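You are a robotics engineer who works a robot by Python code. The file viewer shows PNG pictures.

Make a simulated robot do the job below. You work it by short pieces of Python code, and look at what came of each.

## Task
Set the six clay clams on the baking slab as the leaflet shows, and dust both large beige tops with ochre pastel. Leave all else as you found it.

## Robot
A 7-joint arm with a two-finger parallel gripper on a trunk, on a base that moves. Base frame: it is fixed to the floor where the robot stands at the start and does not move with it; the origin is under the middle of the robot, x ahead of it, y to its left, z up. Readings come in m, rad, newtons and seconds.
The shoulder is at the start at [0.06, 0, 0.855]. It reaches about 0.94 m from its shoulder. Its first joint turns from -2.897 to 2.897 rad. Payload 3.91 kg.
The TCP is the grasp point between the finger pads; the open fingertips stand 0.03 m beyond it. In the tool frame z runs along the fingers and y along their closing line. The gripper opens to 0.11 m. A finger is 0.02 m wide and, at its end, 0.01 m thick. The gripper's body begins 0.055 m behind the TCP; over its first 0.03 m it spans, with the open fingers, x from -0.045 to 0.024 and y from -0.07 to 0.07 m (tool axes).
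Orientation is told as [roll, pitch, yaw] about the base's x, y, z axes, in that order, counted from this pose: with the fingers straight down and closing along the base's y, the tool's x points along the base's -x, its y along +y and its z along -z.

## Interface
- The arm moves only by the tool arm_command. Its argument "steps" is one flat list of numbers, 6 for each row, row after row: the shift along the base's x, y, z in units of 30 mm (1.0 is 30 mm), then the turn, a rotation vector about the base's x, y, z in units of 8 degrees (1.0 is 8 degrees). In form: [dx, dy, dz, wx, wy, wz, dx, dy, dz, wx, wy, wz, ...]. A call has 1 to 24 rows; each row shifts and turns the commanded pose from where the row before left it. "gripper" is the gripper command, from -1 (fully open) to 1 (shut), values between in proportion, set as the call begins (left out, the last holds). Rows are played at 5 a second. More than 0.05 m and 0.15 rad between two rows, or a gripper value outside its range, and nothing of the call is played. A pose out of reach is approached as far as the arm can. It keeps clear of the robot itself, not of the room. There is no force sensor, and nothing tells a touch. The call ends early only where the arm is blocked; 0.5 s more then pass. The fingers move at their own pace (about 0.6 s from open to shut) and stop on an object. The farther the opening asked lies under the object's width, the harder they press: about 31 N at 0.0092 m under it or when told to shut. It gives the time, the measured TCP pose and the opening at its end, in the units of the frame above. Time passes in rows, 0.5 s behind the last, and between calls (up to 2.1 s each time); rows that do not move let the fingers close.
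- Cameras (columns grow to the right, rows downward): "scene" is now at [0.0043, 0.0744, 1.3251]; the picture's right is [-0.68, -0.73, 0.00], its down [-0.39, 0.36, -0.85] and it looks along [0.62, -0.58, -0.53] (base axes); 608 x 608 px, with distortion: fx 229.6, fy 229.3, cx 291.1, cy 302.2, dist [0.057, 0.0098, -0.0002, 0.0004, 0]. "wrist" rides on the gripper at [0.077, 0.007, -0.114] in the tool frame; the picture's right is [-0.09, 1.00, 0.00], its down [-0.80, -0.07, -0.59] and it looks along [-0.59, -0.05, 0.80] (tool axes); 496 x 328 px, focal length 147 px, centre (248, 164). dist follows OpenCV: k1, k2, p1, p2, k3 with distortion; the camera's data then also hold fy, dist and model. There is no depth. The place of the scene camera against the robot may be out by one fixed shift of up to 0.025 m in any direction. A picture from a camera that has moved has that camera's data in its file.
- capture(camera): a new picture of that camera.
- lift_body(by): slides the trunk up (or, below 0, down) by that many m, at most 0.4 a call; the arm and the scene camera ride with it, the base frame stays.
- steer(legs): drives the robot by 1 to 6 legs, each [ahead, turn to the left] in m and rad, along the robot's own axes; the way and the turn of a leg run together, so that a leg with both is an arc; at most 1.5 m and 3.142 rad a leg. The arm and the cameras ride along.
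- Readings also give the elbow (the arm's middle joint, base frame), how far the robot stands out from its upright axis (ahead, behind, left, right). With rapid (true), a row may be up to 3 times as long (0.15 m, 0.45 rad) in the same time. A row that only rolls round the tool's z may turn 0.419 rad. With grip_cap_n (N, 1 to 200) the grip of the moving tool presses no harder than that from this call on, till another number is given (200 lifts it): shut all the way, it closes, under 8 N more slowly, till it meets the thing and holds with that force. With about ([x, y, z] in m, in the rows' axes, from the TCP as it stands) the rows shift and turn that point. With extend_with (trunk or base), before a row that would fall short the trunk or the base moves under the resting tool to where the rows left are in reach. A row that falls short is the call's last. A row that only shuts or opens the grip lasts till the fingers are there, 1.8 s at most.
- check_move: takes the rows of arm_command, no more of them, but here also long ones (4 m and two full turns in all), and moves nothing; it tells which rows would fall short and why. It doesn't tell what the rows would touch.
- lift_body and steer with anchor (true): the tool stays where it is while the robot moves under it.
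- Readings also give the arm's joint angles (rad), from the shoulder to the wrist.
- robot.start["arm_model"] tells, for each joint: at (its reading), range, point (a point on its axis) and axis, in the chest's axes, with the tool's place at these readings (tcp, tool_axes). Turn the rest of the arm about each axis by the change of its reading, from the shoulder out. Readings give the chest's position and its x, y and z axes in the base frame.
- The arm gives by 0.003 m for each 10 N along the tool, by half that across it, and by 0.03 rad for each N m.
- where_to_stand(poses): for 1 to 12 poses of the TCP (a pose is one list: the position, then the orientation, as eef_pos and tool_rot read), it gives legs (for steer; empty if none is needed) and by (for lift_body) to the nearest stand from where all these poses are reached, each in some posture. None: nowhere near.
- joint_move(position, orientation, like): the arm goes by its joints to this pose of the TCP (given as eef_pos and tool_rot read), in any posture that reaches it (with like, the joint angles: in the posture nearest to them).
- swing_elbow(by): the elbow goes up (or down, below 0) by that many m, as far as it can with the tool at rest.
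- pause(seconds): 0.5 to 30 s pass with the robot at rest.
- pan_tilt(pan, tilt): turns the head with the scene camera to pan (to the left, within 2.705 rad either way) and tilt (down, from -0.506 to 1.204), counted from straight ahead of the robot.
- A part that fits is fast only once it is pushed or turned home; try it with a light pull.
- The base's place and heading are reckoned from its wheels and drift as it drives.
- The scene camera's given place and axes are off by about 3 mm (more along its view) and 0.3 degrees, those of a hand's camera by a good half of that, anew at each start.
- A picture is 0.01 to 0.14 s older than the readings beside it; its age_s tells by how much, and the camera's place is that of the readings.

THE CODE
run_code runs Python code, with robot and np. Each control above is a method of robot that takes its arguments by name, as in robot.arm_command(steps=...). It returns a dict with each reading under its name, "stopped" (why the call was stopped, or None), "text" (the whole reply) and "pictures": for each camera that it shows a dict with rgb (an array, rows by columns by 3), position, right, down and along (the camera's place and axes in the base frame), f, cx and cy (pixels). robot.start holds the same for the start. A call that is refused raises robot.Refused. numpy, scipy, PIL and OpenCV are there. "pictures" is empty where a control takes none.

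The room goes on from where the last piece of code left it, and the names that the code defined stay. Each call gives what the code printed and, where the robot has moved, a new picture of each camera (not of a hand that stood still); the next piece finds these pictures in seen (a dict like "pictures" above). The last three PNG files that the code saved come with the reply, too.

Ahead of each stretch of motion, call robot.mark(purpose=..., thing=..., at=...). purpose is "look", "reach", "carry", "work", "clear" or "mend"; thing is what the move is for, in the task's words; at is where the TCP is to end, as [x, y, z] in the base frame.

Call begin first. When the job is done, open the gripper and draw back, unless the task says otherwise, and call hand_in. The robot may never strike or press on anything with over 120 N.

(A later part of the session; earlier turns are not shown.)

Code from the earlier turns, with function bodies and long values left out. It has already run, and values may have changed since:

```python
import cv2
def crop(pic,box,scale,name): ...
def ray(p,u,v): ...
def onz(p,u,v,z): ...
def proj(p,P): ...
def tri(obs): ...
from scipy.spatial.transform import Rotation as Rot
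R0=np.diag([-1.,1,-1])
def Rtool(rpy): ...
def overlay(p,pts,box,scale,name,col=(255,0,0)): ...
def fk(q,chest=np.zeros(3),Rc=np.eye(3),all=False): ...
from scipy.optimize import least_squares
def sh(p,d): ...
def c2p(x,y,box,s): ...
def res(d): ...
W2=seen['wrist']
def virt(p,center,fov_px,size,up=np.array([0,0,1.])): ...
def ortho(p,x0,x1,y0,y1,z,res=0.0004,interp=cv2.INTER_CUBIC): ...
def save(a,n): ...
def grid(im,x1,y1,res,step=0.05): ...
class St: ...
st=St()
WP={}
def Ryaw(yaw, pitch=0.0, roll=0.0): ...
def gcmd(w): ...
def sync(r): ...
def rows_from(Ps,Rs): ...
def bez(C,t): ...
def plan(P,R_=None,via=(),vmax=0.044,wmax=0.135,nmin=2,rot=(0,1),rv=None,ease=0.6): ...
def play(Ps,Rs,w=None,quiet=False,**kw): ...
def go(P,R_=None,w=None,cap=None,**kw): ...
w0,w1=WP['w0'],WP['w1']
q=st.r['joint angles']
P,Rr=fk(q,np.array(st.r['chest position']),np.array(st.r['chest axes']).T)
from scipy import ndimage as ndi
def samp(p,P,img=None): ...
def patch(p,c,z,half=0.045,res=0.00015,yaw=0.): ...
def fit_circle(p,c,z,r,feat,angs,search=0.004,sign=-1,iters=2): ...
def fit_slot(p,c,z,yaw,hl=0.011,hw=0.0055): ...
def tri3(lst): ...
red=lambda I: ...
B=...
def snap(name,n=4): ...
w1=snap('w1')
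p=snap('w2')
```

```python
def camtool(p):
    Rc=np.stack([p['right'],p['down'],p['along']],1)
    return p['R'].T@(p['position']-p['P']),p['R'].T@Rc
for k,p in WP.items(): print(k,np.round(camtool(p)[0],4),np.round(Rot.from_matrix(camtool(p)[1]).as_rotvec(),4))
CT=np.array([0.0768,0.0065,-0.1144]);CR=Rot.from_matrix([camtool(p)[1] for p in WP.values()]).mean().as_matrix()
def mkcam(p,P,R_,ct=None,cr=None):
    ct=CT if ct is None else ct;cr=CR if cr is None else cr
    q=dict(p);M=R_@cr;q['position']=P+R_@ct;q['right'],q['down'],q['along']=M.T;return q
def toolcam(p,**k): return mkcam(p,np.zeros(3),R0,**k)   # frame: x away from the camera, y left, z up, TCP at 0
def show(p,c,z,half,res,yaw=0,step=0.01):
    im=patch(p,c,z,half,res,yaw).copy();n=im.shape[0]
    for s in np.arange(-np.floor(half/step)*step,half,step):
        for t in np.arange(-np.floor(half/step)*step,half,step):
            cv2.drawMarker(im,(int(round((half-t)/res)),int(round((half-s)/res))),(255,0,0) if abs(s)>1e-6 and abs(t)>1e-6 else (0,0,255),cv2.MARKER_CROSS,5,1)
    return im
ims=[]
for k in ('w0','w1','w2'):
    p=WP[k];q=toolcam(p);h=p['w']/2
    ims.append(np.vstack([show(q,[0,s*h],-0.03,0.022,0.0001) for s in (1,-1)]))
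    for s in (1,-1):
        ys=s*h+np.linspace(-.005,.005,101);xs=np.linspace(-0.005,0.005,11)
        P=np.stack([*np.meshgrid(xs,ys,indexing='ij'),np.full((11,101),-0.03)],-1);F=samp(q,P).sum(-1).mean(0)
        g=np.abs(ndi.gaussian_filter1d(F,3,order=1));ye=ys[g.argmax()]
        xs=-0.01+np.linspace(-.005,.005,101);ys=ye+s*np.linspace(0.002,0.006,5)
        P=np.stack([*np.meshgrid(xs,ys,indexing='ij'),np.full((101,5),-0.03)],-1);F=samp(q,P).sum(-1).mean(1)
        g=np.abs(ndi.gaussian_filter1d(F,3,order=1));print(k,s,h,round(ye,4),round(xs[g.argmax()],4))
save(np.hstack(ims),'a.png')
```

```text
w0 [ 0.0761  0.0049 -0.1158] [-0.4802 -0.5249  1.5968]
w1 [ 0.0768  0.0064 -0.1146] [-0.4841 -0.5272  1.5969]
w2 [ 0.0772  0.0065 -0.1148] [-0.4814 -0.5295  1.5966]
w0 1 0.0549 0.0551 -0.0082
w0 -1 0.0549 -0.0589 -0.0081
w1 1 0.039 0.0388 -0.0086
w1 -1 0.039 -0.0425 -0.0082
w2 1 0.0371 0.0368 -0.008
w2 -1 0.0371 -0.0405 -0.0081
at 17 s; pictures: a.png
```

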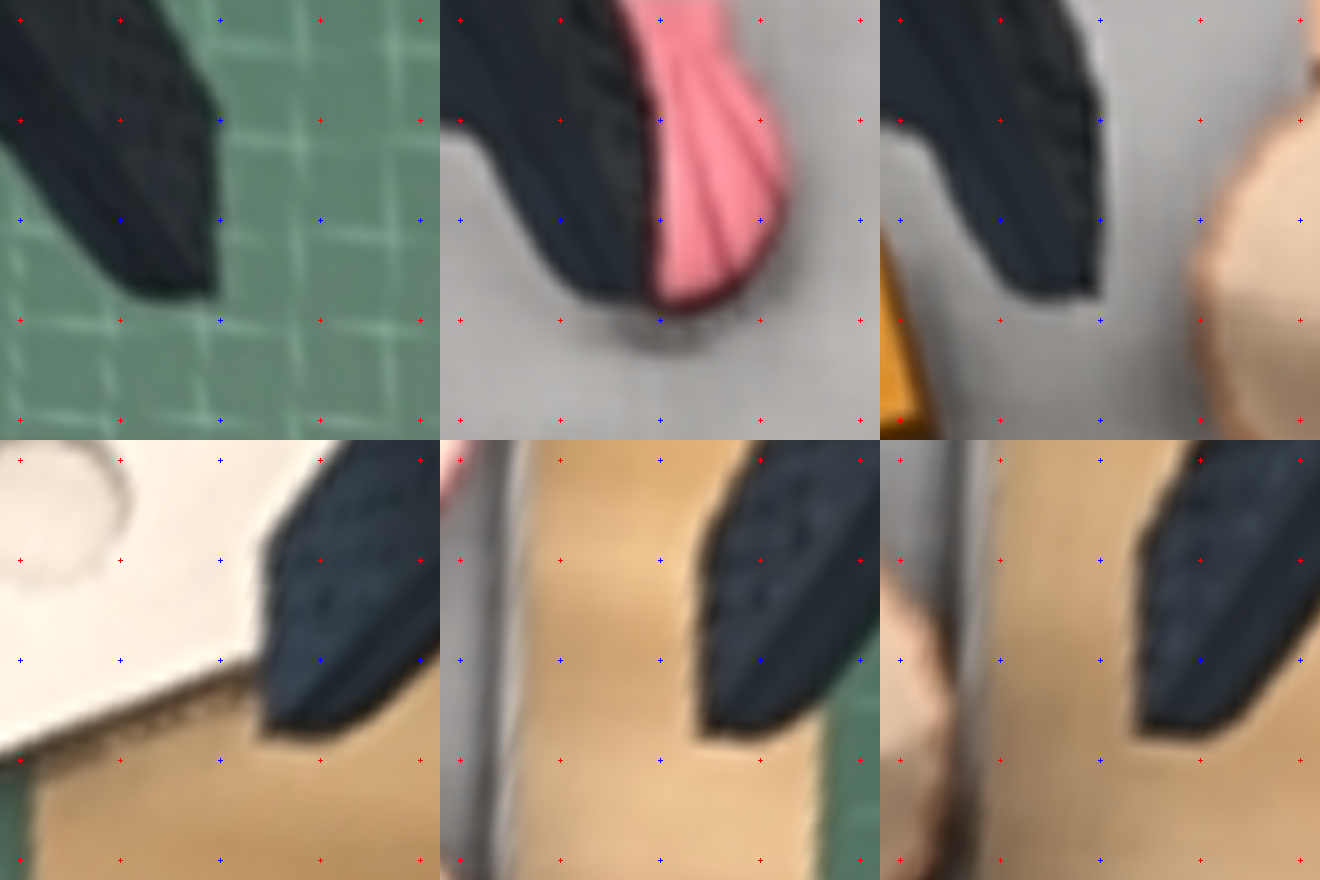

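```python
CTg=np.array([0.0768,0.0065,-0.1144]);CT=np.array([0.0762,0.0082,-0.1102])
def tpose(p):
    Rc=np.stack([p['right'],p['down'],p['along']],1);U,_,Vt=np.linalg.svd(Rc@CR.T);Rt=U@Vt
    return np.array(p['position'])-Rt@CTg,Rt
def cam(name):
    p=WP[name] if isinstance(name,str) else name
    return mkcam(p,*tpose(p))
def hdir(h): return np.array([np.cos(np.radians(h)),np.sin(np.radians(h))])
def meas_bottom(b,names,z=0.865,zs=0.868,verbose=True):
    L=[];L2=[];out=[]
    for n in names:
        p=cam(n)
        c,r_,e=fit_circle(p,b['c'],z,b['r']-0.002,lambda I:I[...,2]+I[...,1],b['h']+np.linspace(0,355,72),search=0.003)
        s,an,dim=fit_slot(p,c+b['d']*hdir(b['h']),zs,b['h'])
        if verbose: print(n,np.round(c,4),round(r_,4),round(e,5),np.round(s,4),round(an,1),np.round(dim,4),'dir',np.degrees(np.arctan2(*(s-c)[::-1])).round(1),np.linalg.norm(s-c).round(4))
        L.append((p,[*c,z]));L2.append((p,[*s,zs]));out.append((c,s,an))
    if len(names)>1 and verbose: print('   rim',tri3(L),'slot',tri3(L2))
    return out
B['bB1'].update(c=[0.6305,0.006],d=0.0335,r=0.028);B['bO2'].update(c=[0.6205,0.1035],h=-74,d=0.0295,r=0.0245)
for k in ('bB1','bO2'): meas_bottom(B[k],['w0','w1','w2'])
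ims=[]
for c,z in (([0.57,-0.01],0.853),([0.58,-0.08],0.841),([0.745,-0.315],0.856)):
    ims.append(np.hstack([show(cam(n),c,z,0.03,0.0002) for n in ('w0','w1','w2')]))
save(np.vstack(ims),'a.png')
```

```text
w0 [0.6309 0.0062] 0.0285 0.00038 [0.6641 0.0065] -6.0 [0.0052 0.0112] dir 0.5 0.0332
w1 [0.6309 0.006 ] 0.0273 0.00041 [0.6637 0.0075] -0.8 [0.0041 0.0119] dir 2.5 0.0329
w2 [0.6302 0.0057] 0.0269 0.0004 [0.6625 0.0069] 3.6 [0.0042 0.0121] dir 2.2 0.0323
   rim (array([0.6305572 , 0.00589533, 0.86519662]), [array([-0. , -0.1]), array([-0.1, -0.2]), array([0.2, 0.3])]) slot (array([0.66401673, 0.00715008, 0.86704292]), [array([-0. , -0.3]), array([-0.2, -0.1]), array([0.2, 0.5])])
w0 [0.6204 0.1033] 0.0239 0.0006 [0.6287 0.0748] -74.7 [0.0043 0.0116] dir -73.7 0.0297
w1 [0.6206 0.1034] 0.0225 0.00018 [0.6281 0.0751] -73.5 [0.0042 0.0117] dir -75.0 0.0294
w2 [0.6197 0.1033] 0.0224 0.00019 [0.6271 0.0747] -73.4 [0.0044 0.012 ] dir -75.4 0.0296
   rim (array([0.62034094, 0.1035282 , 0.86473106]), [array([-0. , -0.1]), array([ 0. , -0.2]), array([-0.1,  0.4])]) slot (array([0.62817398, 0.07500748, 0.86762034]), [array([ 0.1, -0.3]), array([-0.1, -0. ]), array([0.1, 0.7])])
at 17 s; pictures: a.png
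```

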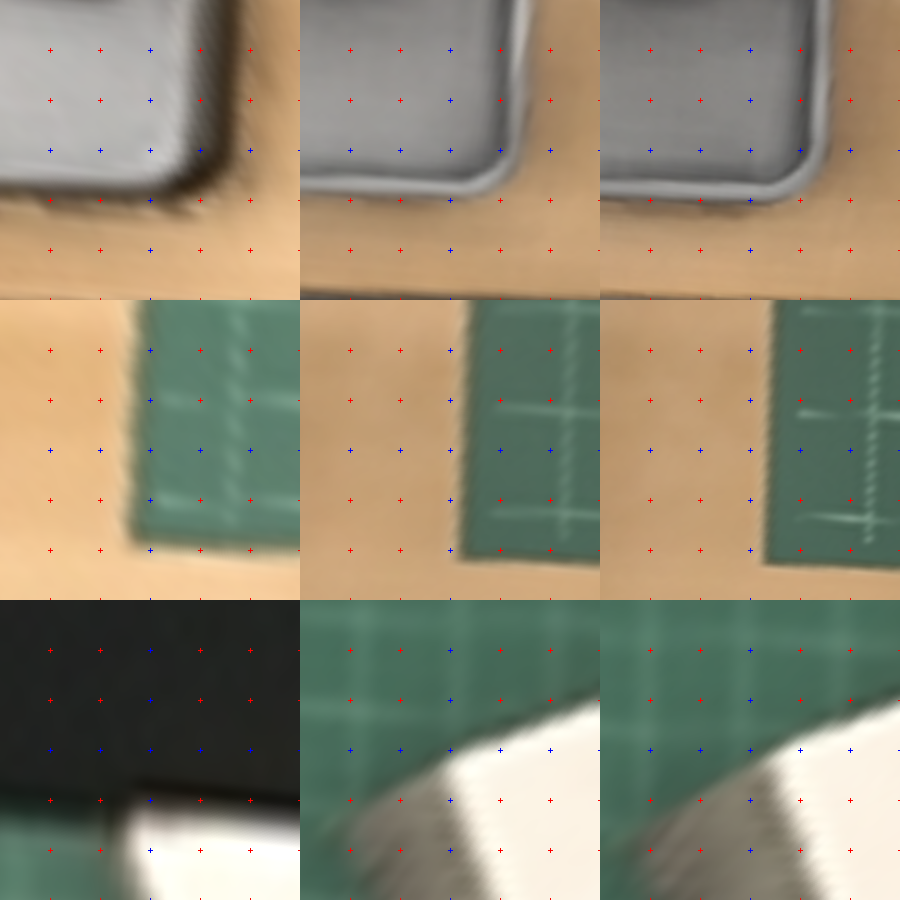

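```python
go([0.6305,0.0062,0.8878],Ryaw(2.0),vmax=0.02)
def grip(cap=20,n=1):
    return play([st.P]*n,[st.R]*n,w=0.0,grip_cap_n=cap)
grip(20)
p=snap('g1')
save(np.hstack([show(toolcam(p),[0.005,0],-0.023,0.05,0.00014),show(cam(p),[0.635,0.006],0.865,0.05,0.00014)]),'a.png')
print(tpose(p)[0]-st.P)
```

```text
t 17.8 n 2 eef [0.631, 0.0036, 0.8885] err mm [ 0.5 -2.6  0.7] mrad [-0.  3. -2.] w 0.0742 q [-0.171, 0.187, 0.171, 2.398, -0.056, 0.564, 0.328] stop None
t 19.0 n 1 eef [0.6308, 0.0038, 0.8886] err mm [ 0.3 -2.4  0.8] mrad [-1.  5. -2.] w 0.0576 q [-0.171, 0.187, 0.169, 2.398, -0.059, 0.567, 0.33] stop None
[ 0.00025881 -0.00217415  0.00176051]
at 19 s; pictures: scene, wrist, a.png
```

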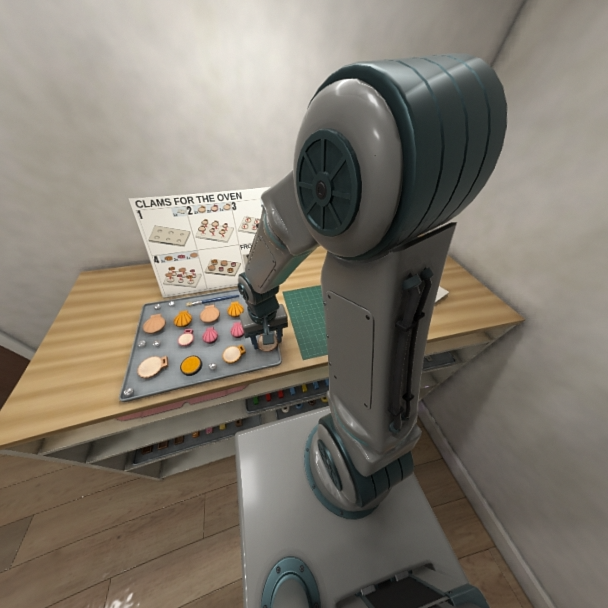

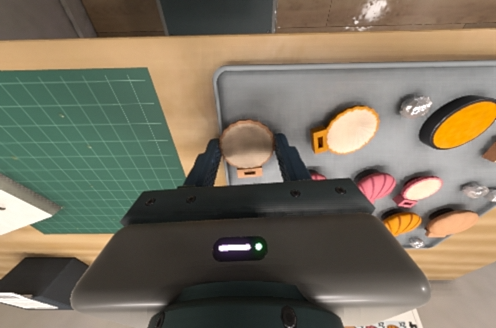

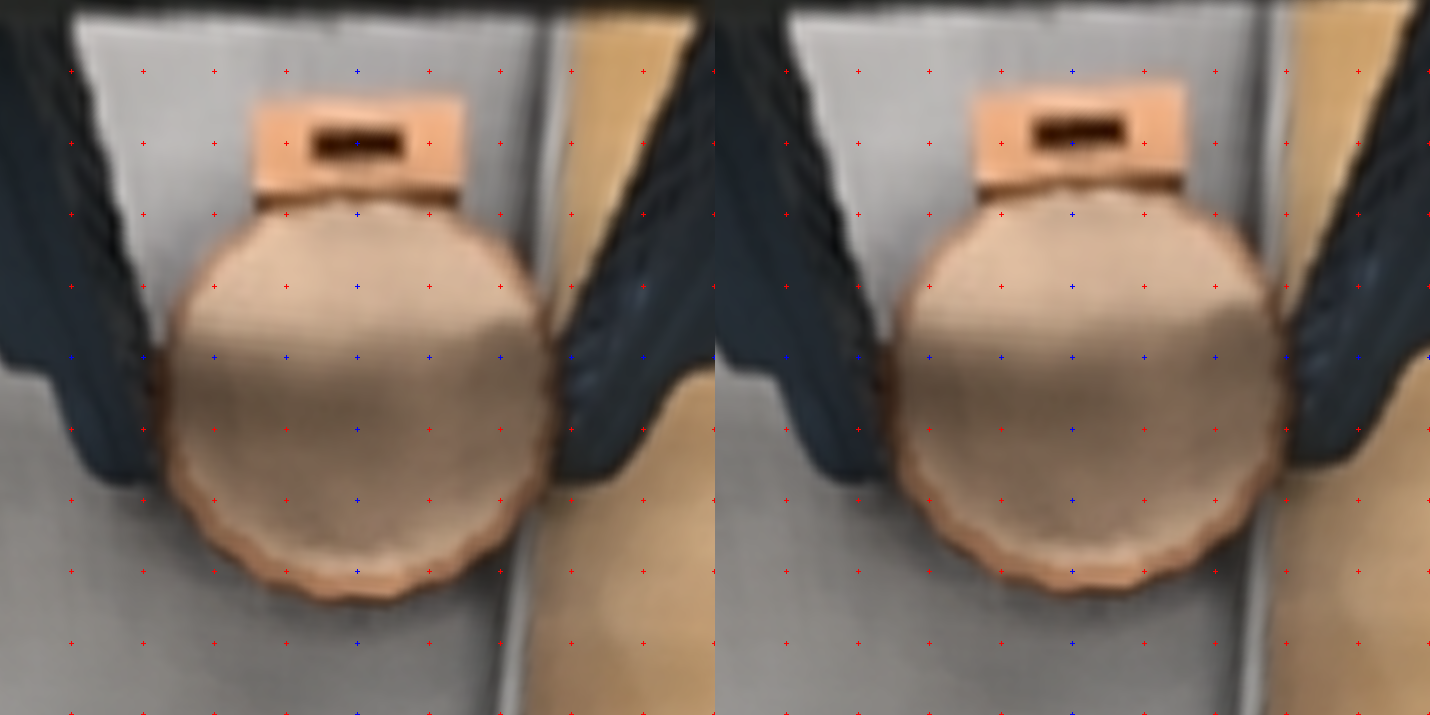

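```python
def inhand(p,b,z,zs,h0=0):
    q=toolcam(p)
    c,r_,e=fit_circle(q,[0,0],z,b['r']-0.002,lambda I:I[...,2]+I[...,1],h0+np.linspace(0,355,72),search=0.003)
    s,an,dim=fit_slot(q,c+b['d']*hdir(h0),zs,h0)
    print('in hand c',np.round(c*1000,2),'r',round(r_*1000,2),'slot',np.round(s*1000,2),round(an,1),np.round(dim*1000,1),'dir',np.degrees(np.arctan2(*(s-c)[::-1])).round(1))
    return c,s
inhand(WP['g1'],B['bB1'],-0.0243,-0.0216)
robot.mark(purpose="carry", thing="beige bottom shell to the baking slab", at=[0.634,-0.407,0.895])
go([0.672,-0.385,0.95],Ryaw(19.5),via=[st.P+[0,0,0.09],[0.66,-0.2,0.97]],rot=(0.1,1))
p=snap('c1');inhand(p,B['bB1'],-0.0243,-0.0216)
save(grid(ortho(cam(p),0.55,0.87,-0.66,-0.28,0.859,0.0003),0.87,-0.28,0.0003),'a.png')
```

```text
in hand c [-0.13 -0.51] r 27.64 slot [33.54  0.13] 1.2 [ 4.3 12. ] dir 1.1
t 21.6 n 11 eef [0.6713, -0.3848, 0.9512] err mm [-0.7  0.2  1.2] mrad [-1.  3. -3.] w 0.0569 q [0.499, 0.346, -0.206, 1.923, 0.082, 0.883, -1.103] stop None
in hand c [ 1.28 -0.2 ] r 26.53 slot [33.7   0.41] 2.1 [ 4.  12.3] dir 1.1
at 22 s; pictures: scene, wrist, a.png
```

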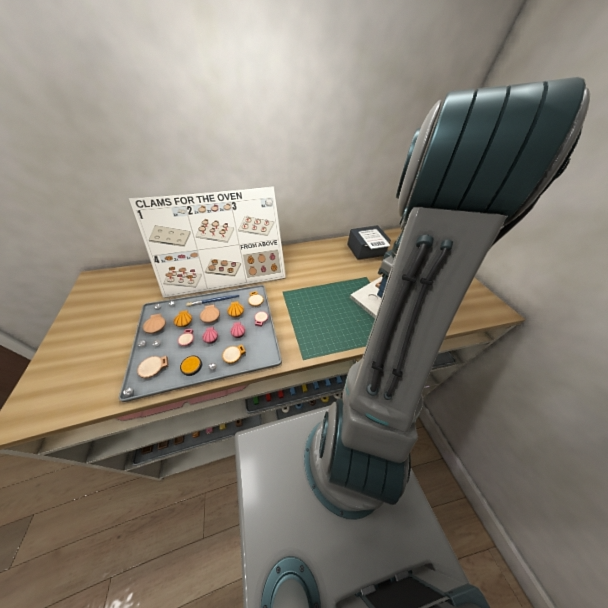

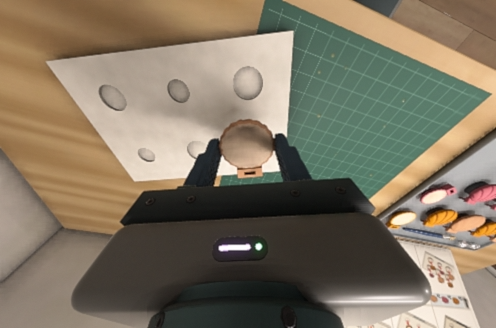

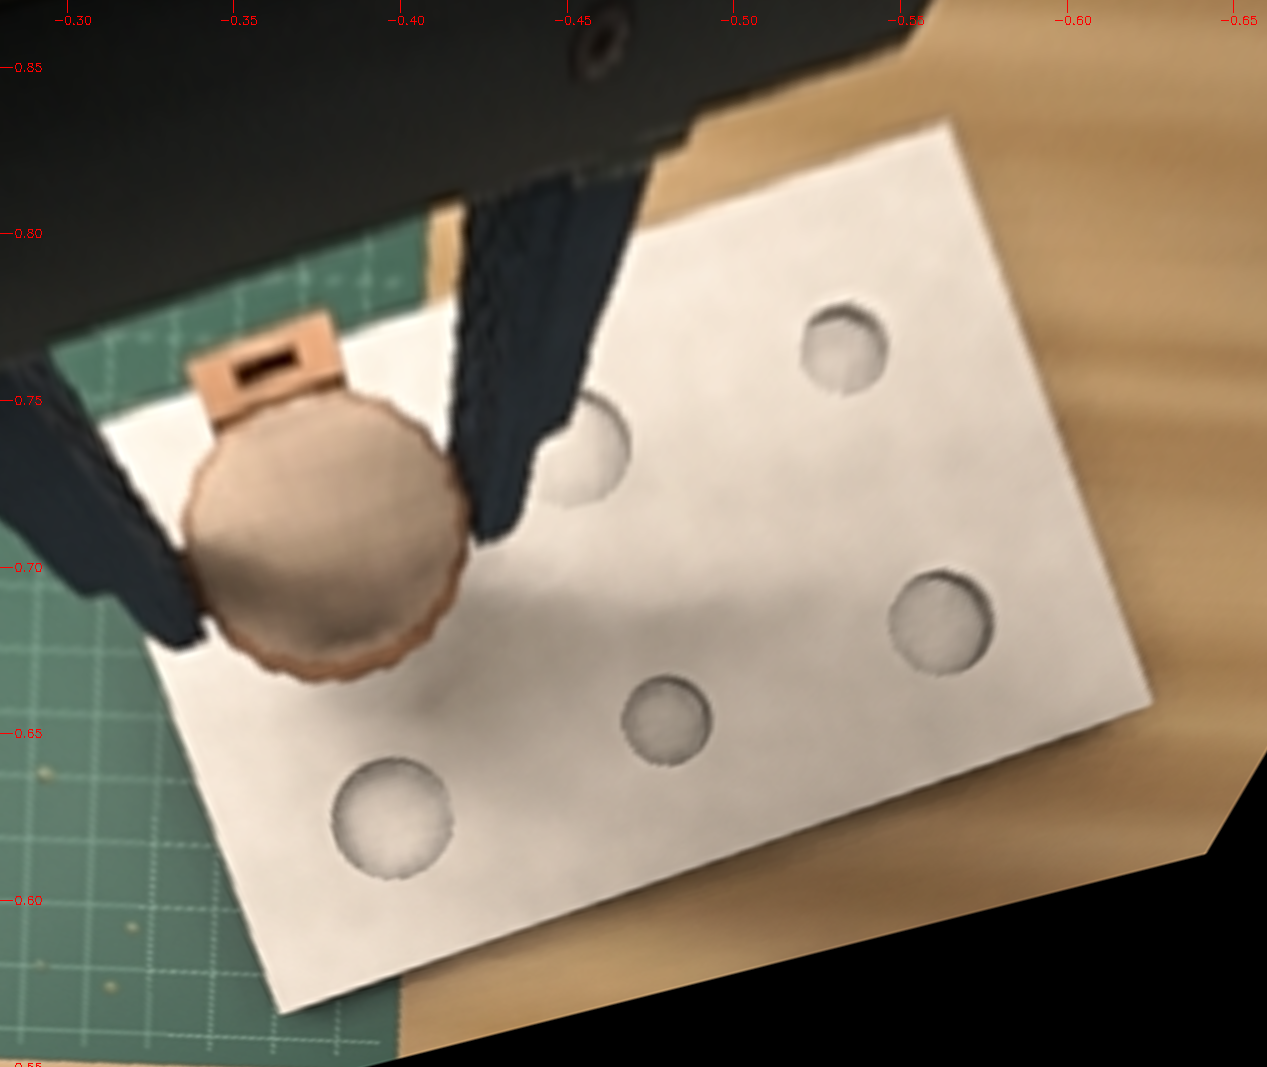

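```python
def gmask(p,held=0.):
    q=toolcam(p);m=np.zeros(p['rgb'].shape[:2],np.uint8);h=p['w']/2
    def hull(P): cv2.fillConvexPoly(m,cv2.convexHull(np.round(proj(q,np.array(P))).astype(np.int32)),1)
    for s in (1,-1):
        hull([[x,s*(h+y),z] for x in(-.011,.011) for y,z in((0,-.031),(0.010,-.031),(0.017,-0.012),(0,0.05),(0.02,0.05))])
    cv2.fillPoly(m,[np.array([[118,222],[134,190],[357,175],[378,210],[434,290],[434,328],[68,328],[68,295]])],1)
    if held:
        a=np.linspace(0,6.28,30);hull([[held*np.cos(t),held*np.sin(t),z] for t in a for z in(-0.02,-0.03)]+[[held+0.015,s*0.017,-0.02] for s in(1,-1)])
    return cv2.dilate(m,np.ones((5,5),np.uint8))
def rot2(a): return np.array([[np.cos(a),-np.sin(a)],[np.sin(a),np.cos(a)]])
SL=dict(pose=np.array([0.702,-0.466,np.radians(19.3),0.859]),dim=np.array([0.0925,0.1385]),
        H=np.array([[.044,.088,.0155],[.044,0,.018],[.044,-.088,.013],[-.044,.088,.018],[-.044,0,.013],[-.044,-.088,.0155]]))
def slab_pts(pose,dim,H,use=range(6)):
    P=[];N=[];T=[]
    for ax in (0,1):
        for s in (1,-1):
            for t in np.linspace(-.96,.96,40 if ax==0 else 28):
                v=np.zeros(2);v[ax]=s*dim[ax];v[1-ax]=t*dim[1-ax];n=np.zeros(2);n[ax]=s;P.append(v);N.append(n);T.append(-1)
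    for i in use:
        for a in np.linspace(0,2*np.pi,28,endpoint=False):
            n=np.array([np.cos(a),np.sin(a)]);P.append(H[i,:2]+H[i,2]*n);N.append(-n);T.append(i)
    Rz=rot2(pose[2]);P=np.array(P)@Rz.T+pose[:2];N=np.array(N)@Rz.T
    return np.c_[P,np.full(len(P),pose[3])],np.c_[N,np.zeros(len(P))],np.array(T)
def find_edges(p,P,N,mask,feat,spx=3.,thr=6.):
    # brightness falls along N; returns pixel hits, pixel normals, ok
    uv=proj(p,P);Tn=np.cross(N,[0,0,1.]);t2=proj(p,P+Tn*1e-4)-uv;t2/=np.linalg.norm(t2,axis=1)[:,None]
    n2=np.c_[-t2[:,1],t2[:,0]];sg=np.sign(((proj(p,P+N*1e-4)-uv)*n2).sum(1));n2*=sg[:,None]
    s=np.arange(-spx-1,spx+1.01,0.125);Q=uv[:,None]+s[None,:,None]*n2[:,None]
    h,w=mask.shape;front=((P-p['position'])@p['along'])>0.02
    ins=(Q[...,0]>1).all(1)&(Q[...,0]<w-2).all(1)&(Q[...,1]>1).all(1)&(Q[...,1]<h-2).all(1)&front
    Qc=np.clip(np.nan_to_num(Q),0,[w-1,h-1]);ok=ins&(mask[Qc[...,1].round().astype(int),Qc[...,0].round().astype(int)].max(1)==0)
    img=feat(p['rgb'].astype(float));F=ndi.map_coordinates(img,[Qc[...,1],Qc[...,0]],order=3,mode='nearest')
    G=-ndi.gaussian_filter1d(F,3,axis=1,order=1,mode='nearest')*8;G[:,:8]=-1e9;G[:,-8:]=-1e9
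    k=G.argmax(1);g=G.max(1);ok&=(k>8)&(k<len(s)-9)&(g>thr)
    return Q[np.arange(len(P)),k],n2,ok
def pert(p,d):
    q=dict(p);Rm=Rot.from_rotvec(d[3:6]).as_matrix();q['position']=p['position']+d[:3]
    for k in('right','down','along'): q[k]=Rm@p[k]
    return q
blue=lambda I:I[...,2]*0.7+I[...,1]*0.3
HELD={'g1':0.03,'c1':0.03}
def fit_slab(names,spx=(8,4,2.5,2),use=None):
    cs=[cam(n) for n in names];ms=[gmask(WP[n],HELD.get(n,0)) for n in names]
    x=np.r_[SL['pose'],SL['dim'],SL['H'].ravel(),np.zeros(6*len(names))];H0=SL['H'].copy()
    us=[(use or {}).get(n,range(6)) for n in names]
    for sp in spx:
        E=[]
        for i,c in enumerate(cs):
            P,N,T=slab_pts(x[:4],x[4:6],x[6:24].reshape(6,3),us[i]);E.append(find_edges(pert(c,x[24+6*i:30+6*i]),P,N,ms[i],blue,sp))
        def f(x):
            out=[]
            for i,c in enumerate(cs):
                P,N,T=slab_pts(x[:4],x[4:6],x[6:24].reshape(6,3),us[i]);q,n2,ok=E[i];d=x[24+6*i:30+6*i]
                out+=[((proj(pert(c,d),P[ok])-q[ok])*n2[ok]).sum(1)/0.5]
            out+=[x[24:]/np.tile([.0005]*3+[.0015]*3,len(cs))*0.6,(x[6:24]-H0.ravel())/0.005]
            return np.concatenate(out)
        o=least_squares(f,x,loss='soft_l1',x_scale=1e-3,max_nfev=15);x=o.x
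    SL.update(pose=x[:4],dim=x[4:6],H=x[6:24].reshape(6,3))
    print('pose',np.round(x[:4],4),np.degrees(x[2]).round(2),'dim',np.round(x[4:6],4));print(np.round(SL['H']*1000,1))
    for i,n in enumerate(names): print(n,E[i][2].sum(),np.round(x[24+6*i:30+6*i]*1000,1))
    print('med res px',np.median(np.abs(o.fun))*0.5)
def hole(i): return SL['pose'][:2]+rot2(SL['pose'][2])@SL['H'][i,:2]
fit_slab(['w0','w1','w2','c1'])
print([np.round(hole(i),4) for i in range(6)])
P,N,T=slab_pts(SL['pose'],SL['dim'],SL['H'])
overlay(cam('c1'),P,(30,20,320,200),4.5,'a.png');overlay(cam('w0'),P,(130,120,280,200),6,'b.png');overlay(cam('w1'),P,(0,80,120,220),6,'c.png')
```

```text
pose [ 0.6973 -0.463   0.3415  0.864 ] 19.57 dim [0.0905 0.1359]
[[ 45.   76.8   6.2]
 [ 45.2 -10.5   7.4]
 [ 45.6 -92.2   4.4]
 [-47.2  85.6  18. ]
 [-47.2   0.3  13.2]
 [-47.2 -85.   15.5]]
w0 62 [ 0.2  0.2 -0.3  0.6 -0.  -0.1]
w1 163 [-0.6 -0.5  0.3 -1.8  0.5  0.2]
w2 95 [ 0.   0.5 -0.1 -2.  -2.4 -0.9]
c1 206 [ 0.2 -0.2  0.1 -0.8  0.3 -0.6]
med res px 0.1256231610503981
[array([ 0.714 , -0.3755]), array([ 0.7434, -0.4577]), array([ 0.7711, -0.5346]), array([ 0.6241, -0.3982]), array([ 0.6527, -0.4786]), array([ 0.6812, -0.5589])]
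at 22 s; pictures: a.png, b.png, c.png
```

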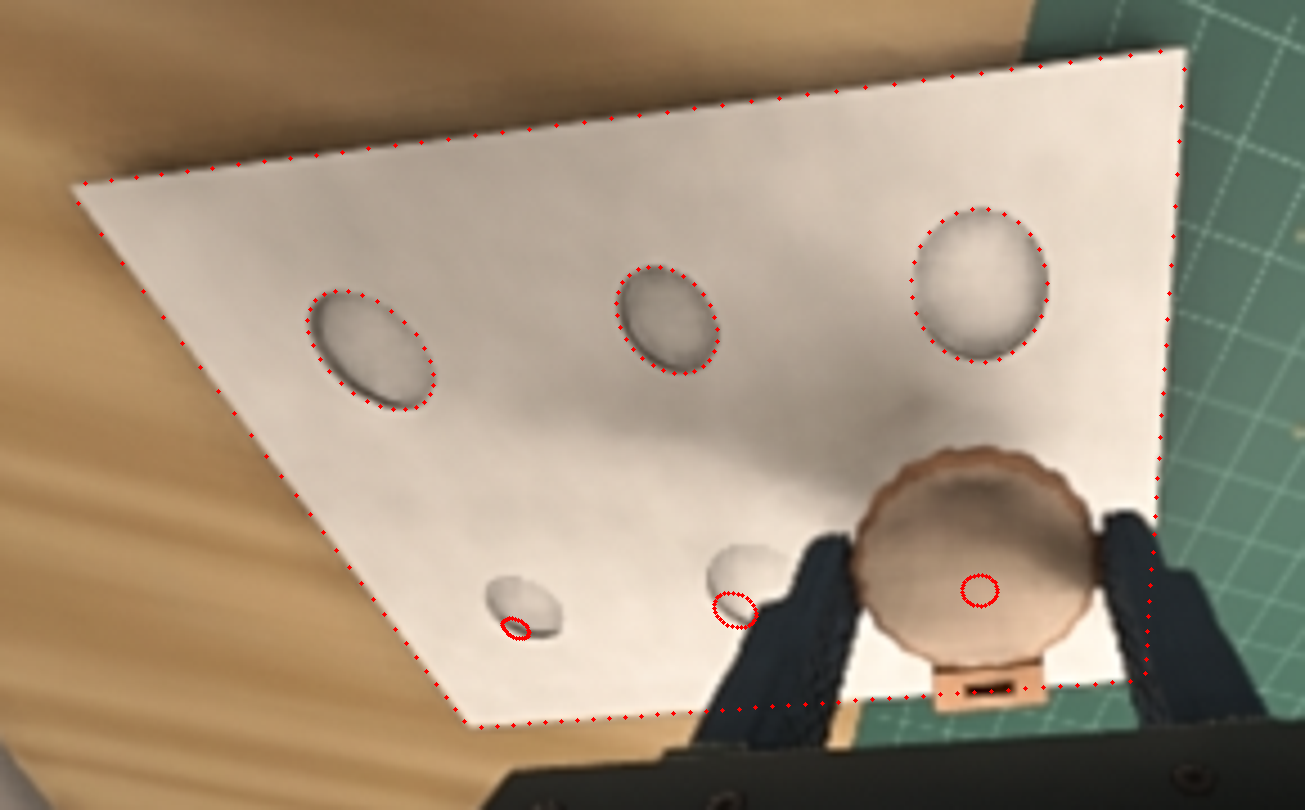

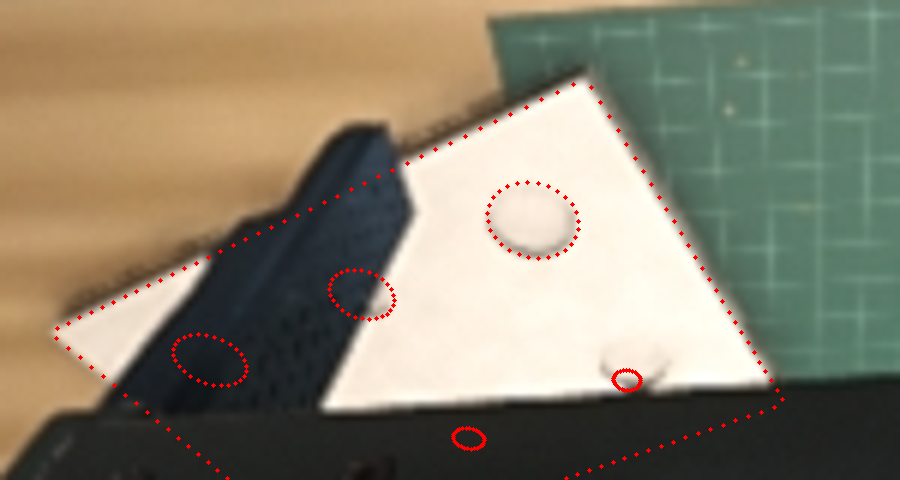

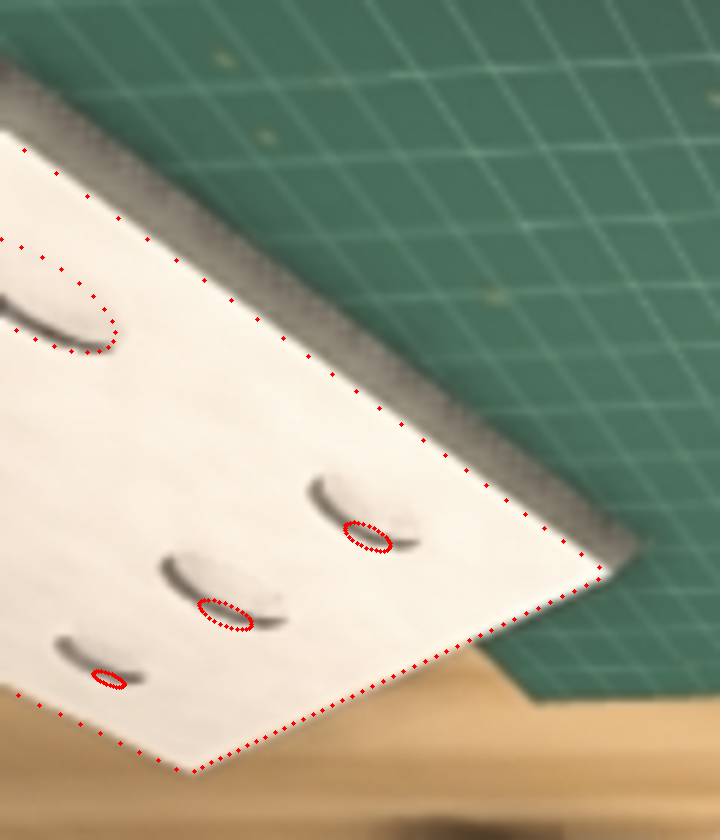

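```python
SL['H']=np.array([[.038,.085,.0155],[.038,0,.018],[.038,-.085,.013],[-.047,.085,.018],[-.047,0,.013],[-.047,-.085,.0155]])
fit_slab(['w0','w1','w2','c1'],spx=(2,2))
print([np.round(hole(i),4) for i in range(6)])
zs=SL['pose'][3]
save(np.vstack([np.hstack([show(cam(n),hole(i),zs,0.03,0.00015,yaw=19.5) for i in (0,1,2)]) for n in ('w1',)]+[np.hstack([show(cam('c1'),hole(i),zs,0.03,0.00015,yaw=19.5) for i in ii]) for ii in ((0,1,2),(3,4,5))]),'a.png')
crop(WP['g1'],(290,80,496,240),7,'b.png')
```

```text
pose [ 0.6973 -0.4631  0.3417  0.8633] 19.58 dim [0.0905 0.1362]
[[ 38.   85.6  15.4]
 [ 38.    0.2  17.8]
 [ 38.  -85.4  13. ]
 [-47.1  85.8  18. ]
 [-47.1   0.2  13.3]
 [-47.1 -85.3  15.5]]
w0 71 [-0.   0.4 -0.2  1.1  0.1  0.1]
w1 155 [-0.4 -0.1  0.2 -0.8  0.4 -0.8]
w2 85 [ 0.1  0.   0.   0.3 -0.2  0.3]
c1 216 [ 0.3 -0.3 -0.1 -0.6  0.7 -0.3]
med res px 0.10875354738989053
[array([ 0.7044, -0.3697]), array([ 0.7331, -0.4502]), array([ 0.7617, -0.5308]), array([ 0.6242, -0.3981]), array([ 0.6528, -0.4787]), array([ 0.6815, -0.5593])]
at 22 s; pictures: a.png, b.png
```

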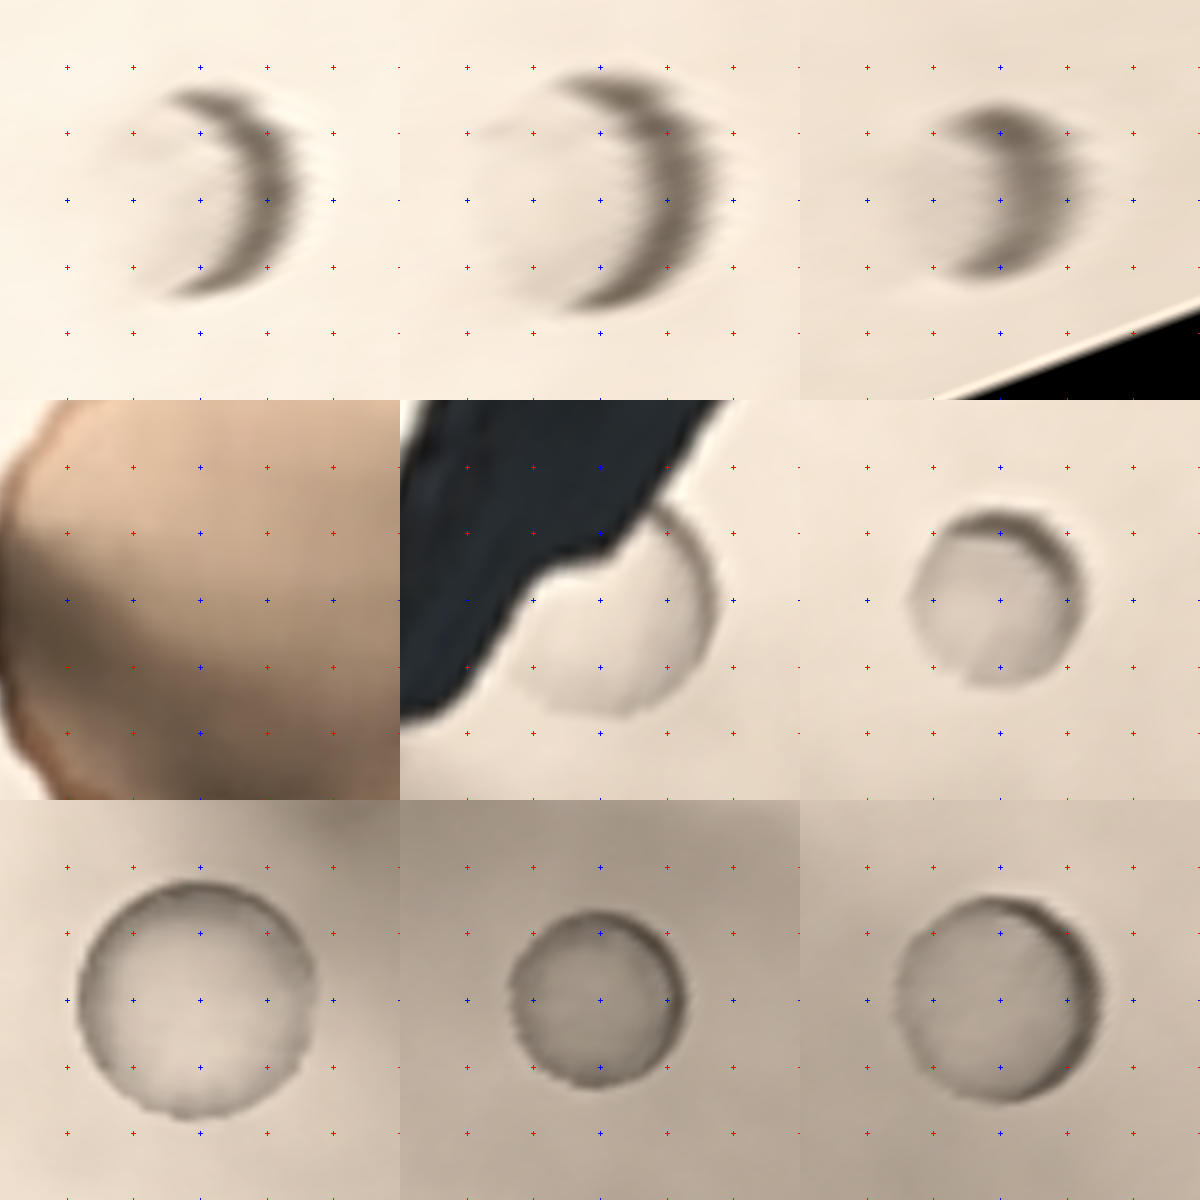

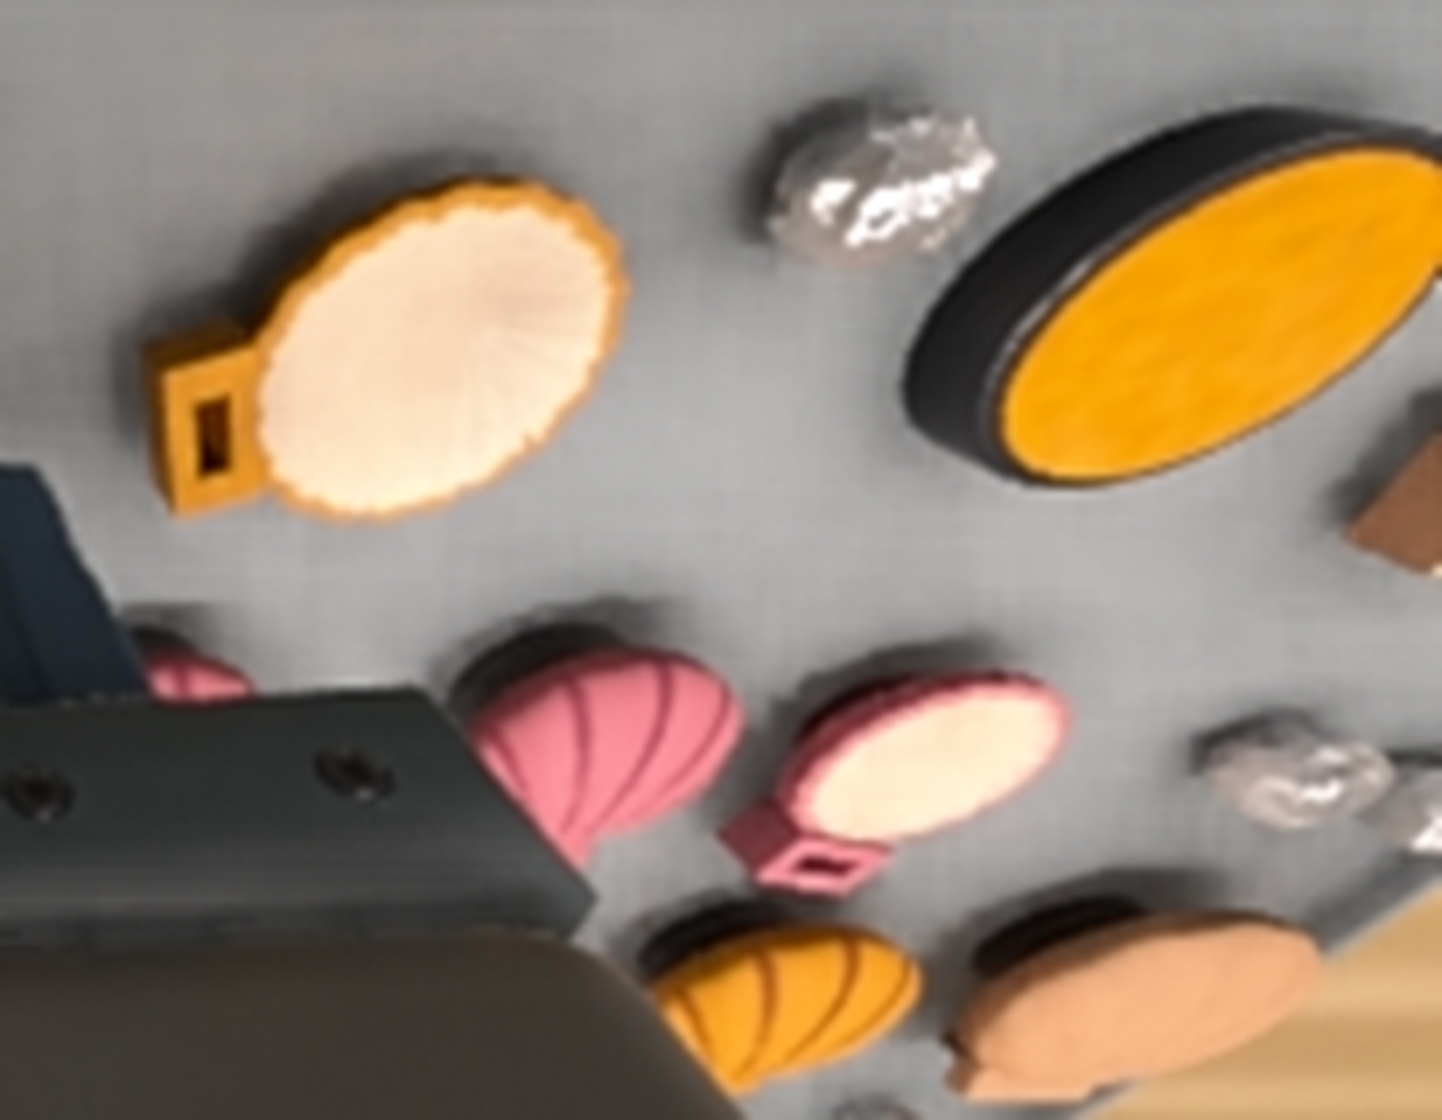

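```python
FILLED={}
def omask(p,c):
    m=gmask(p,HELD.get(p['name'],0))
    for i,(r_,h) in FILLED.items():
        a=np.linspace(0,6.28,30);c0=hole(i);Rz=rot2(SL['pose'][2])
        pts=[[*(c0+(r_+.001)*np.array([np.cos(t),np.sin(t)])),z] for t in a for z in(0.863,h)]+[[*(c0+Rz@[r_+0.013,s*0.016]),z] for s in(1,-1) for z in (0.863,h)]
        pts=np.array(pts)
        if ((pts-c['position'])@c['along']).min()>0.01: cv2.fillConvexPoly(m,cv2.convexHull(np.round(proj(c,pts)).astype(np.int32)),1)
    return cv2.dilate(m,np.ones((3,3),np.uint8))
def loc(name,spx=(4,2),verbose=True):
    p=WP[name];c=cam(p);m=omask(p,c);d=np.zeros(6)
    P,N,T=slab_pts(SL['pose'],SL['dim'],SL['H'],[i for i in range(6) if i not in FILLED])
    for sp in spx:
        q,n2,ok=find_edges(pert(c,d),P,N,m,blue,sp)
        f=lambda d:np.r_[((proj(pert(c,d),P[ok])-q[ok])*n2[ok]).sum(1)/0.5,d/np.array([.001]*3+[.002]*3)*0.8]
        o=least_squares(f,d,loss='soft_l1',x_scale=1e-3);d=o.x
    c2=pert(c,d);Rt=Rot.from_rotvec(d[3:]).as_matrix()@tpose(p)[1];Pt=c2['position']-Rt@CT
    p['cam2']=c2;p['Pt']=Pt;p['Rt']=Rt
    if verbose: print('loc',name,'n',ok.sum(),'d',np.round(d*1000,1),'res',np.round(np.median(np.abs(o.fun[:-6]))*.5,2),'TCP',np.round(Pt,4),'-cmd',np.round((Pt-p['Pc'])*1000,1),'-eef',np.round((Pt-p['P'])*1000,1),'rpy',np.round(Rot.from_matrix(Rt@R0.T).as_euler('xyz',degrees=True),2))
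    return Pt,Rt
def tw(v): return R0@np.array(v,float)    # hand frame (x forward, y left, z up) to tool frame
loc('c1')
held=np.array([0.0,-0.0003,-0.0243])
Rg=Ryaw(18.6);tgt=np.r_[hole(3),0.8753]-Rg@tw(held)
go(tgt+[0,0,0.007],Rg,via=[[0.628,-0.397,0.945]],vmax=0.025)
p=snap('c2');HELD['c2']=0.03
Pt,Rt=loc('c2');inhand(p,B['bB1'],-0.0243,-0.0216)
print('part - hollow mm',np.round((Pt+Rt@tw(held)-np.r_[hole(3),0.8753])*1000,1))
```

```text
loc c1 n 213 d [ 0.3 -0.3 -0.  -0.4  0.6 -0.4] res 0.12 TCP [ 0.6724 -0.3864  0.9516] -cmd [ 0.4 -1.4  1.6] -eef [ 1.1 -1.6  0.4] rpy [-0.07  0.45 19.29]
t 22.8 n 4 eef [0.6231, -0.3974, 0.9072] err mm [-1.   0.4  0.6] mrad [-2.  5.  5.] w 0.0569 q [0.581, 0.36, -0.216, 2.058, 0.105, 0.735, -1.215] stop None
loc c2 n 114 d [-1.2 -0.9  0.2  0.8  0.8  0.8] res 0.12 TCP [ 0.6235 -0.3993  0.9079] -cmd [-0.6 -1.5  1.3] -eef [ 0.4 -1.9  0.7] rpy [-0.09  0.35 18.79]
in hand c [ 1.29 -0.23] r 26.55 slot [33.69  0.35] 2.3 [ 4.2 12.4] dir 1.0
part - hollow mm [-0.7 -1.6  8.3]
at 23 s; pictures: scene, wrist
```

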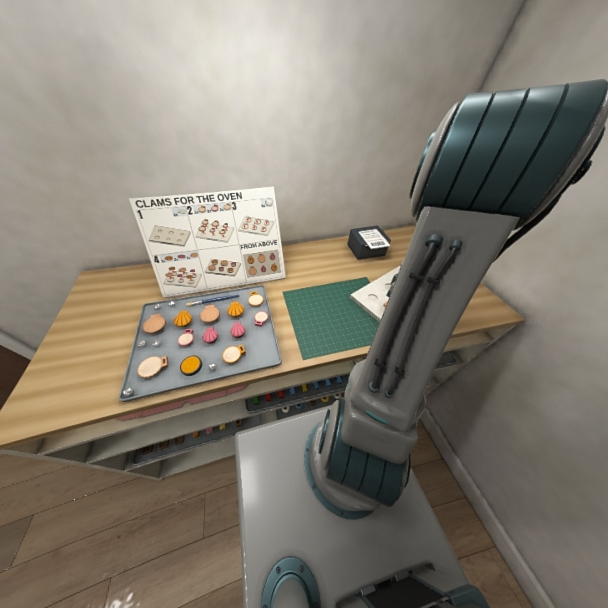

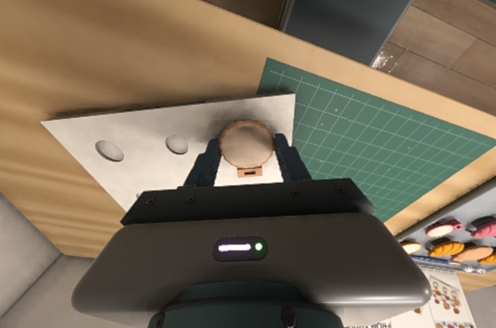

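```python
P0=st.P+np.array([0.0007,0.0016,0])
play([P0+[0,0,-0.002],P0+[0,0,-0.0055],P0+[0,0,-0.0085],P0+[0,0,-0.0115]],[st.R]*4)
p=snap('c3');HELD['c3']=0.03
Pt,Rt=loc('c3');inhand(p,B['bB1'],-0.0243,-0.0216)
print('part - hollow mm',np.round((Pt+Rt@tw(held)-np.r_[hole(3),0.8753])*1000,1))
save(np.hstack([show(toolcam(WP[n]),[0.005,0],-0.0243,0.05,0.00014) for n in('c2','c3')]),'a.png')
```

```text
t 23.9 n 4 eef [0.624, -0.3971, 0.8949] err mm [-0.8 -0.9 -0.2] mrad [-2.  5.  5.] w 0.0569 q [0.583, 0.379, -0.211, 2.068, 0.112, 0.705, -1.216] stop None
loc c3 n 117 d [-1.  -2.5  0.3  0.3  0.2 -0.4] res 0.09 TCP [ 0.6241 -0.3979  0.8971] -cmd [-0.7 -1.7  2. ] -eef [ 0.1 -0.8  2.2] rpy [-0.05  0.36 18.82]
in hand c [ 1.19 -0.29] r 26.61 slot [33.7   0.35] 2.4 [ 4.2 12.4] dir 1.1
part - hollow mm [-0.1 -0.2 -2.5]
at 24 s; pictures: scene, wrist, a.png
```

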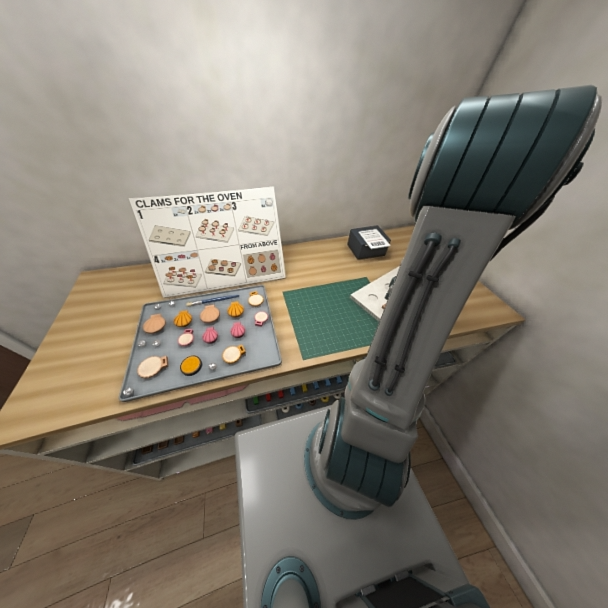

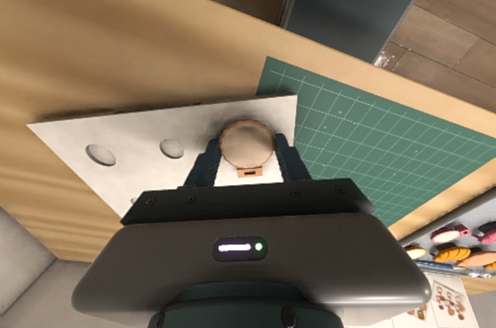

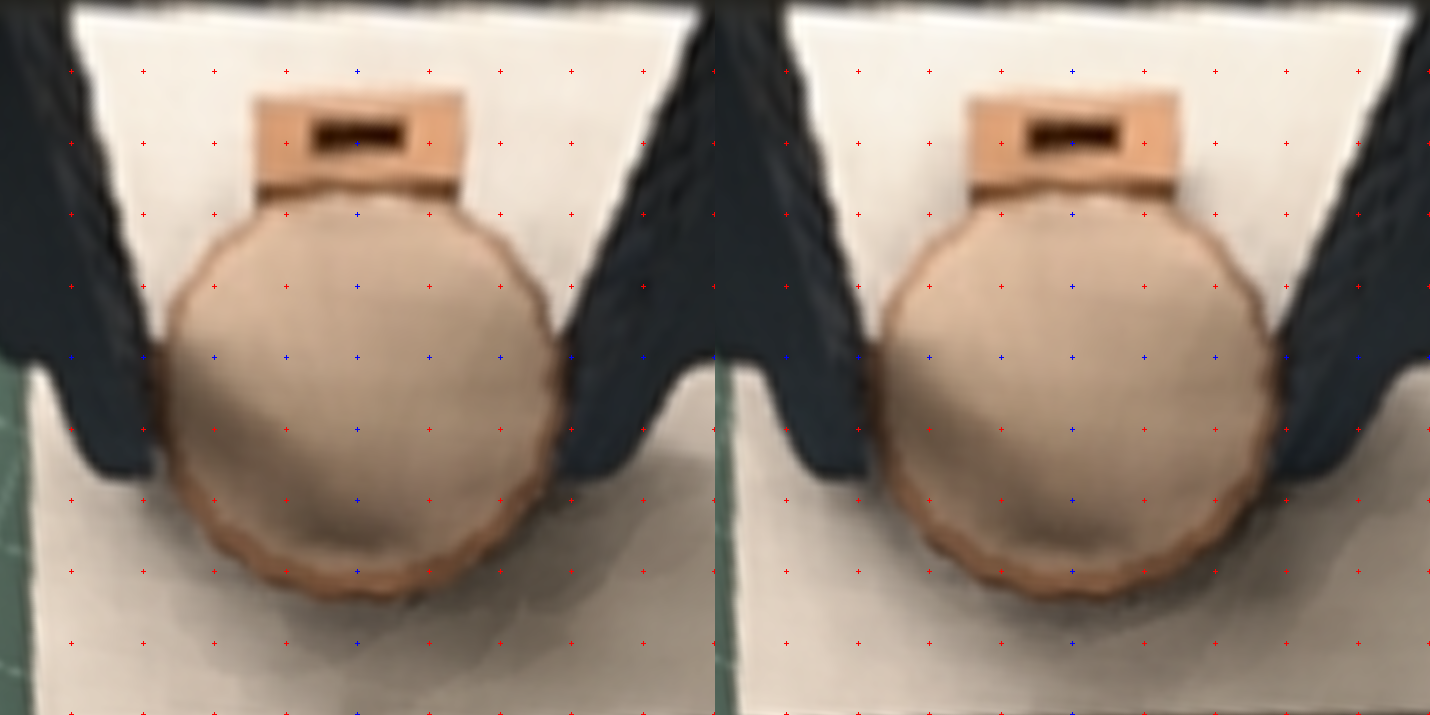

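```python
robot.mark(purpose="work", thing="press beige bottom shell home", at=[0.624,-0.398,0.894])
play([st.P+[0,0,-0.002],st.P+[0,0,-0.004]],[st.R]*2)
p=snap('c4');HELD['c4']=0.03
Pt,Rt=loc('c4');inhand(p,B['bB1'],-0.0243,-0.0216)
print('part - hollow mm',np.round((Pt+Rt@tw(held)-np.r_[hole(3),0.8753])*1000,1))
```

```text
t 24.6 n 2 eef [0.624, -0.3973, 0.8946] err mm [-0.8 -1.1  3.5] mrad [-1.  3.  3.] w 0.0569 q [0.588, 0.382, -0.208, 2.065, 0.117, 0.707, -1.222] stop None
loc c4 n 116 d [-0.9 -1.5  0.8  0.2  0.6 -0.5] res 0.11 TCP [ 0.6241 -0.3982  0.8969] -cmd [-0.7 -2.   5.8] -eef [ 0.1 -0.9  2.3] rpy [ 0.09  0.1  18.85]
in hand c [ 1.18 -0.27] r 26.62 slot [33.7   0.35] 2.2 [ 4.2 12.3] dir 1.1
part - hollow mm [-0.  -0.4 -2.7]
at 25 s; pictures: scene, wrist
```

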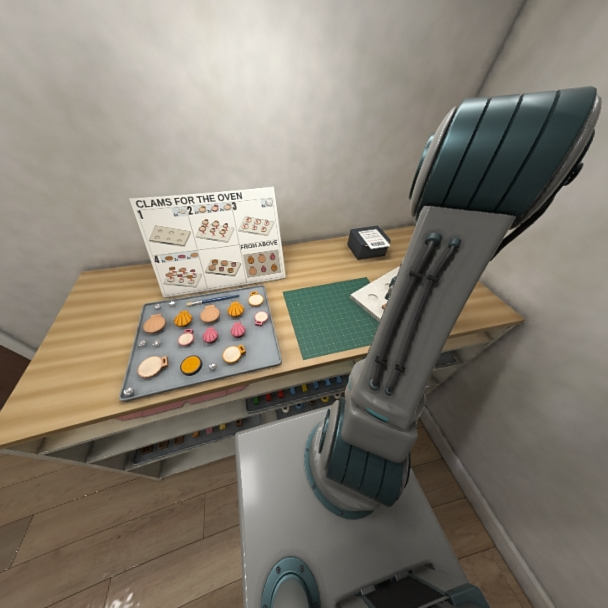

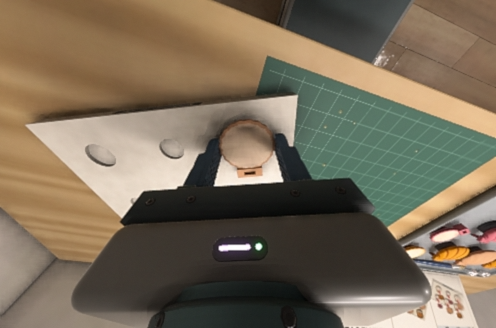

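```python
play([st.P+[0,0,0.0044],st.P+[0,0,0.0062]],[st.R]*2)
p=snap('c5');HELD['c5']=0.03
Pt,Rt=loc('c5');inhand(p,B['bB1'],-0.0243,-0.0216)
print('part - hollow mm',np.round((Pt+Rt@tw(held)-np.r_[hole(3),0.8726])*1000,1))
```

```text
t 25.3 n 2 eef [0.625, -0.3963, 0.897] err mm [ 0.2 -0.1 -0.3] mrad [-6.  4.  4.] w 0.0569 q [0.583, 0.375, -0.211, 2.066, 0.11, 0.71, -1.215] stop None
loc c5 n 118 d [-0.2 -1.5 -0.4  1.3  1.3 -0.3] res 0.11 TCP [ 0.6243 -0.3979  0.8986] -cmd [-0.4 -1.7  1.3] -eef [-0.7 -1.6  1.6] rpy [-0.12  0.35 18.81]
in hand c [ 1.28 -0.22] r 26.58 slot [33.7   0.36] 2.4 [ 4.2 12.3] dir 1.0
part - hollow mm [ 0.1 -0.2  1.7]
at 25 s; pictures: scene, wrist
```

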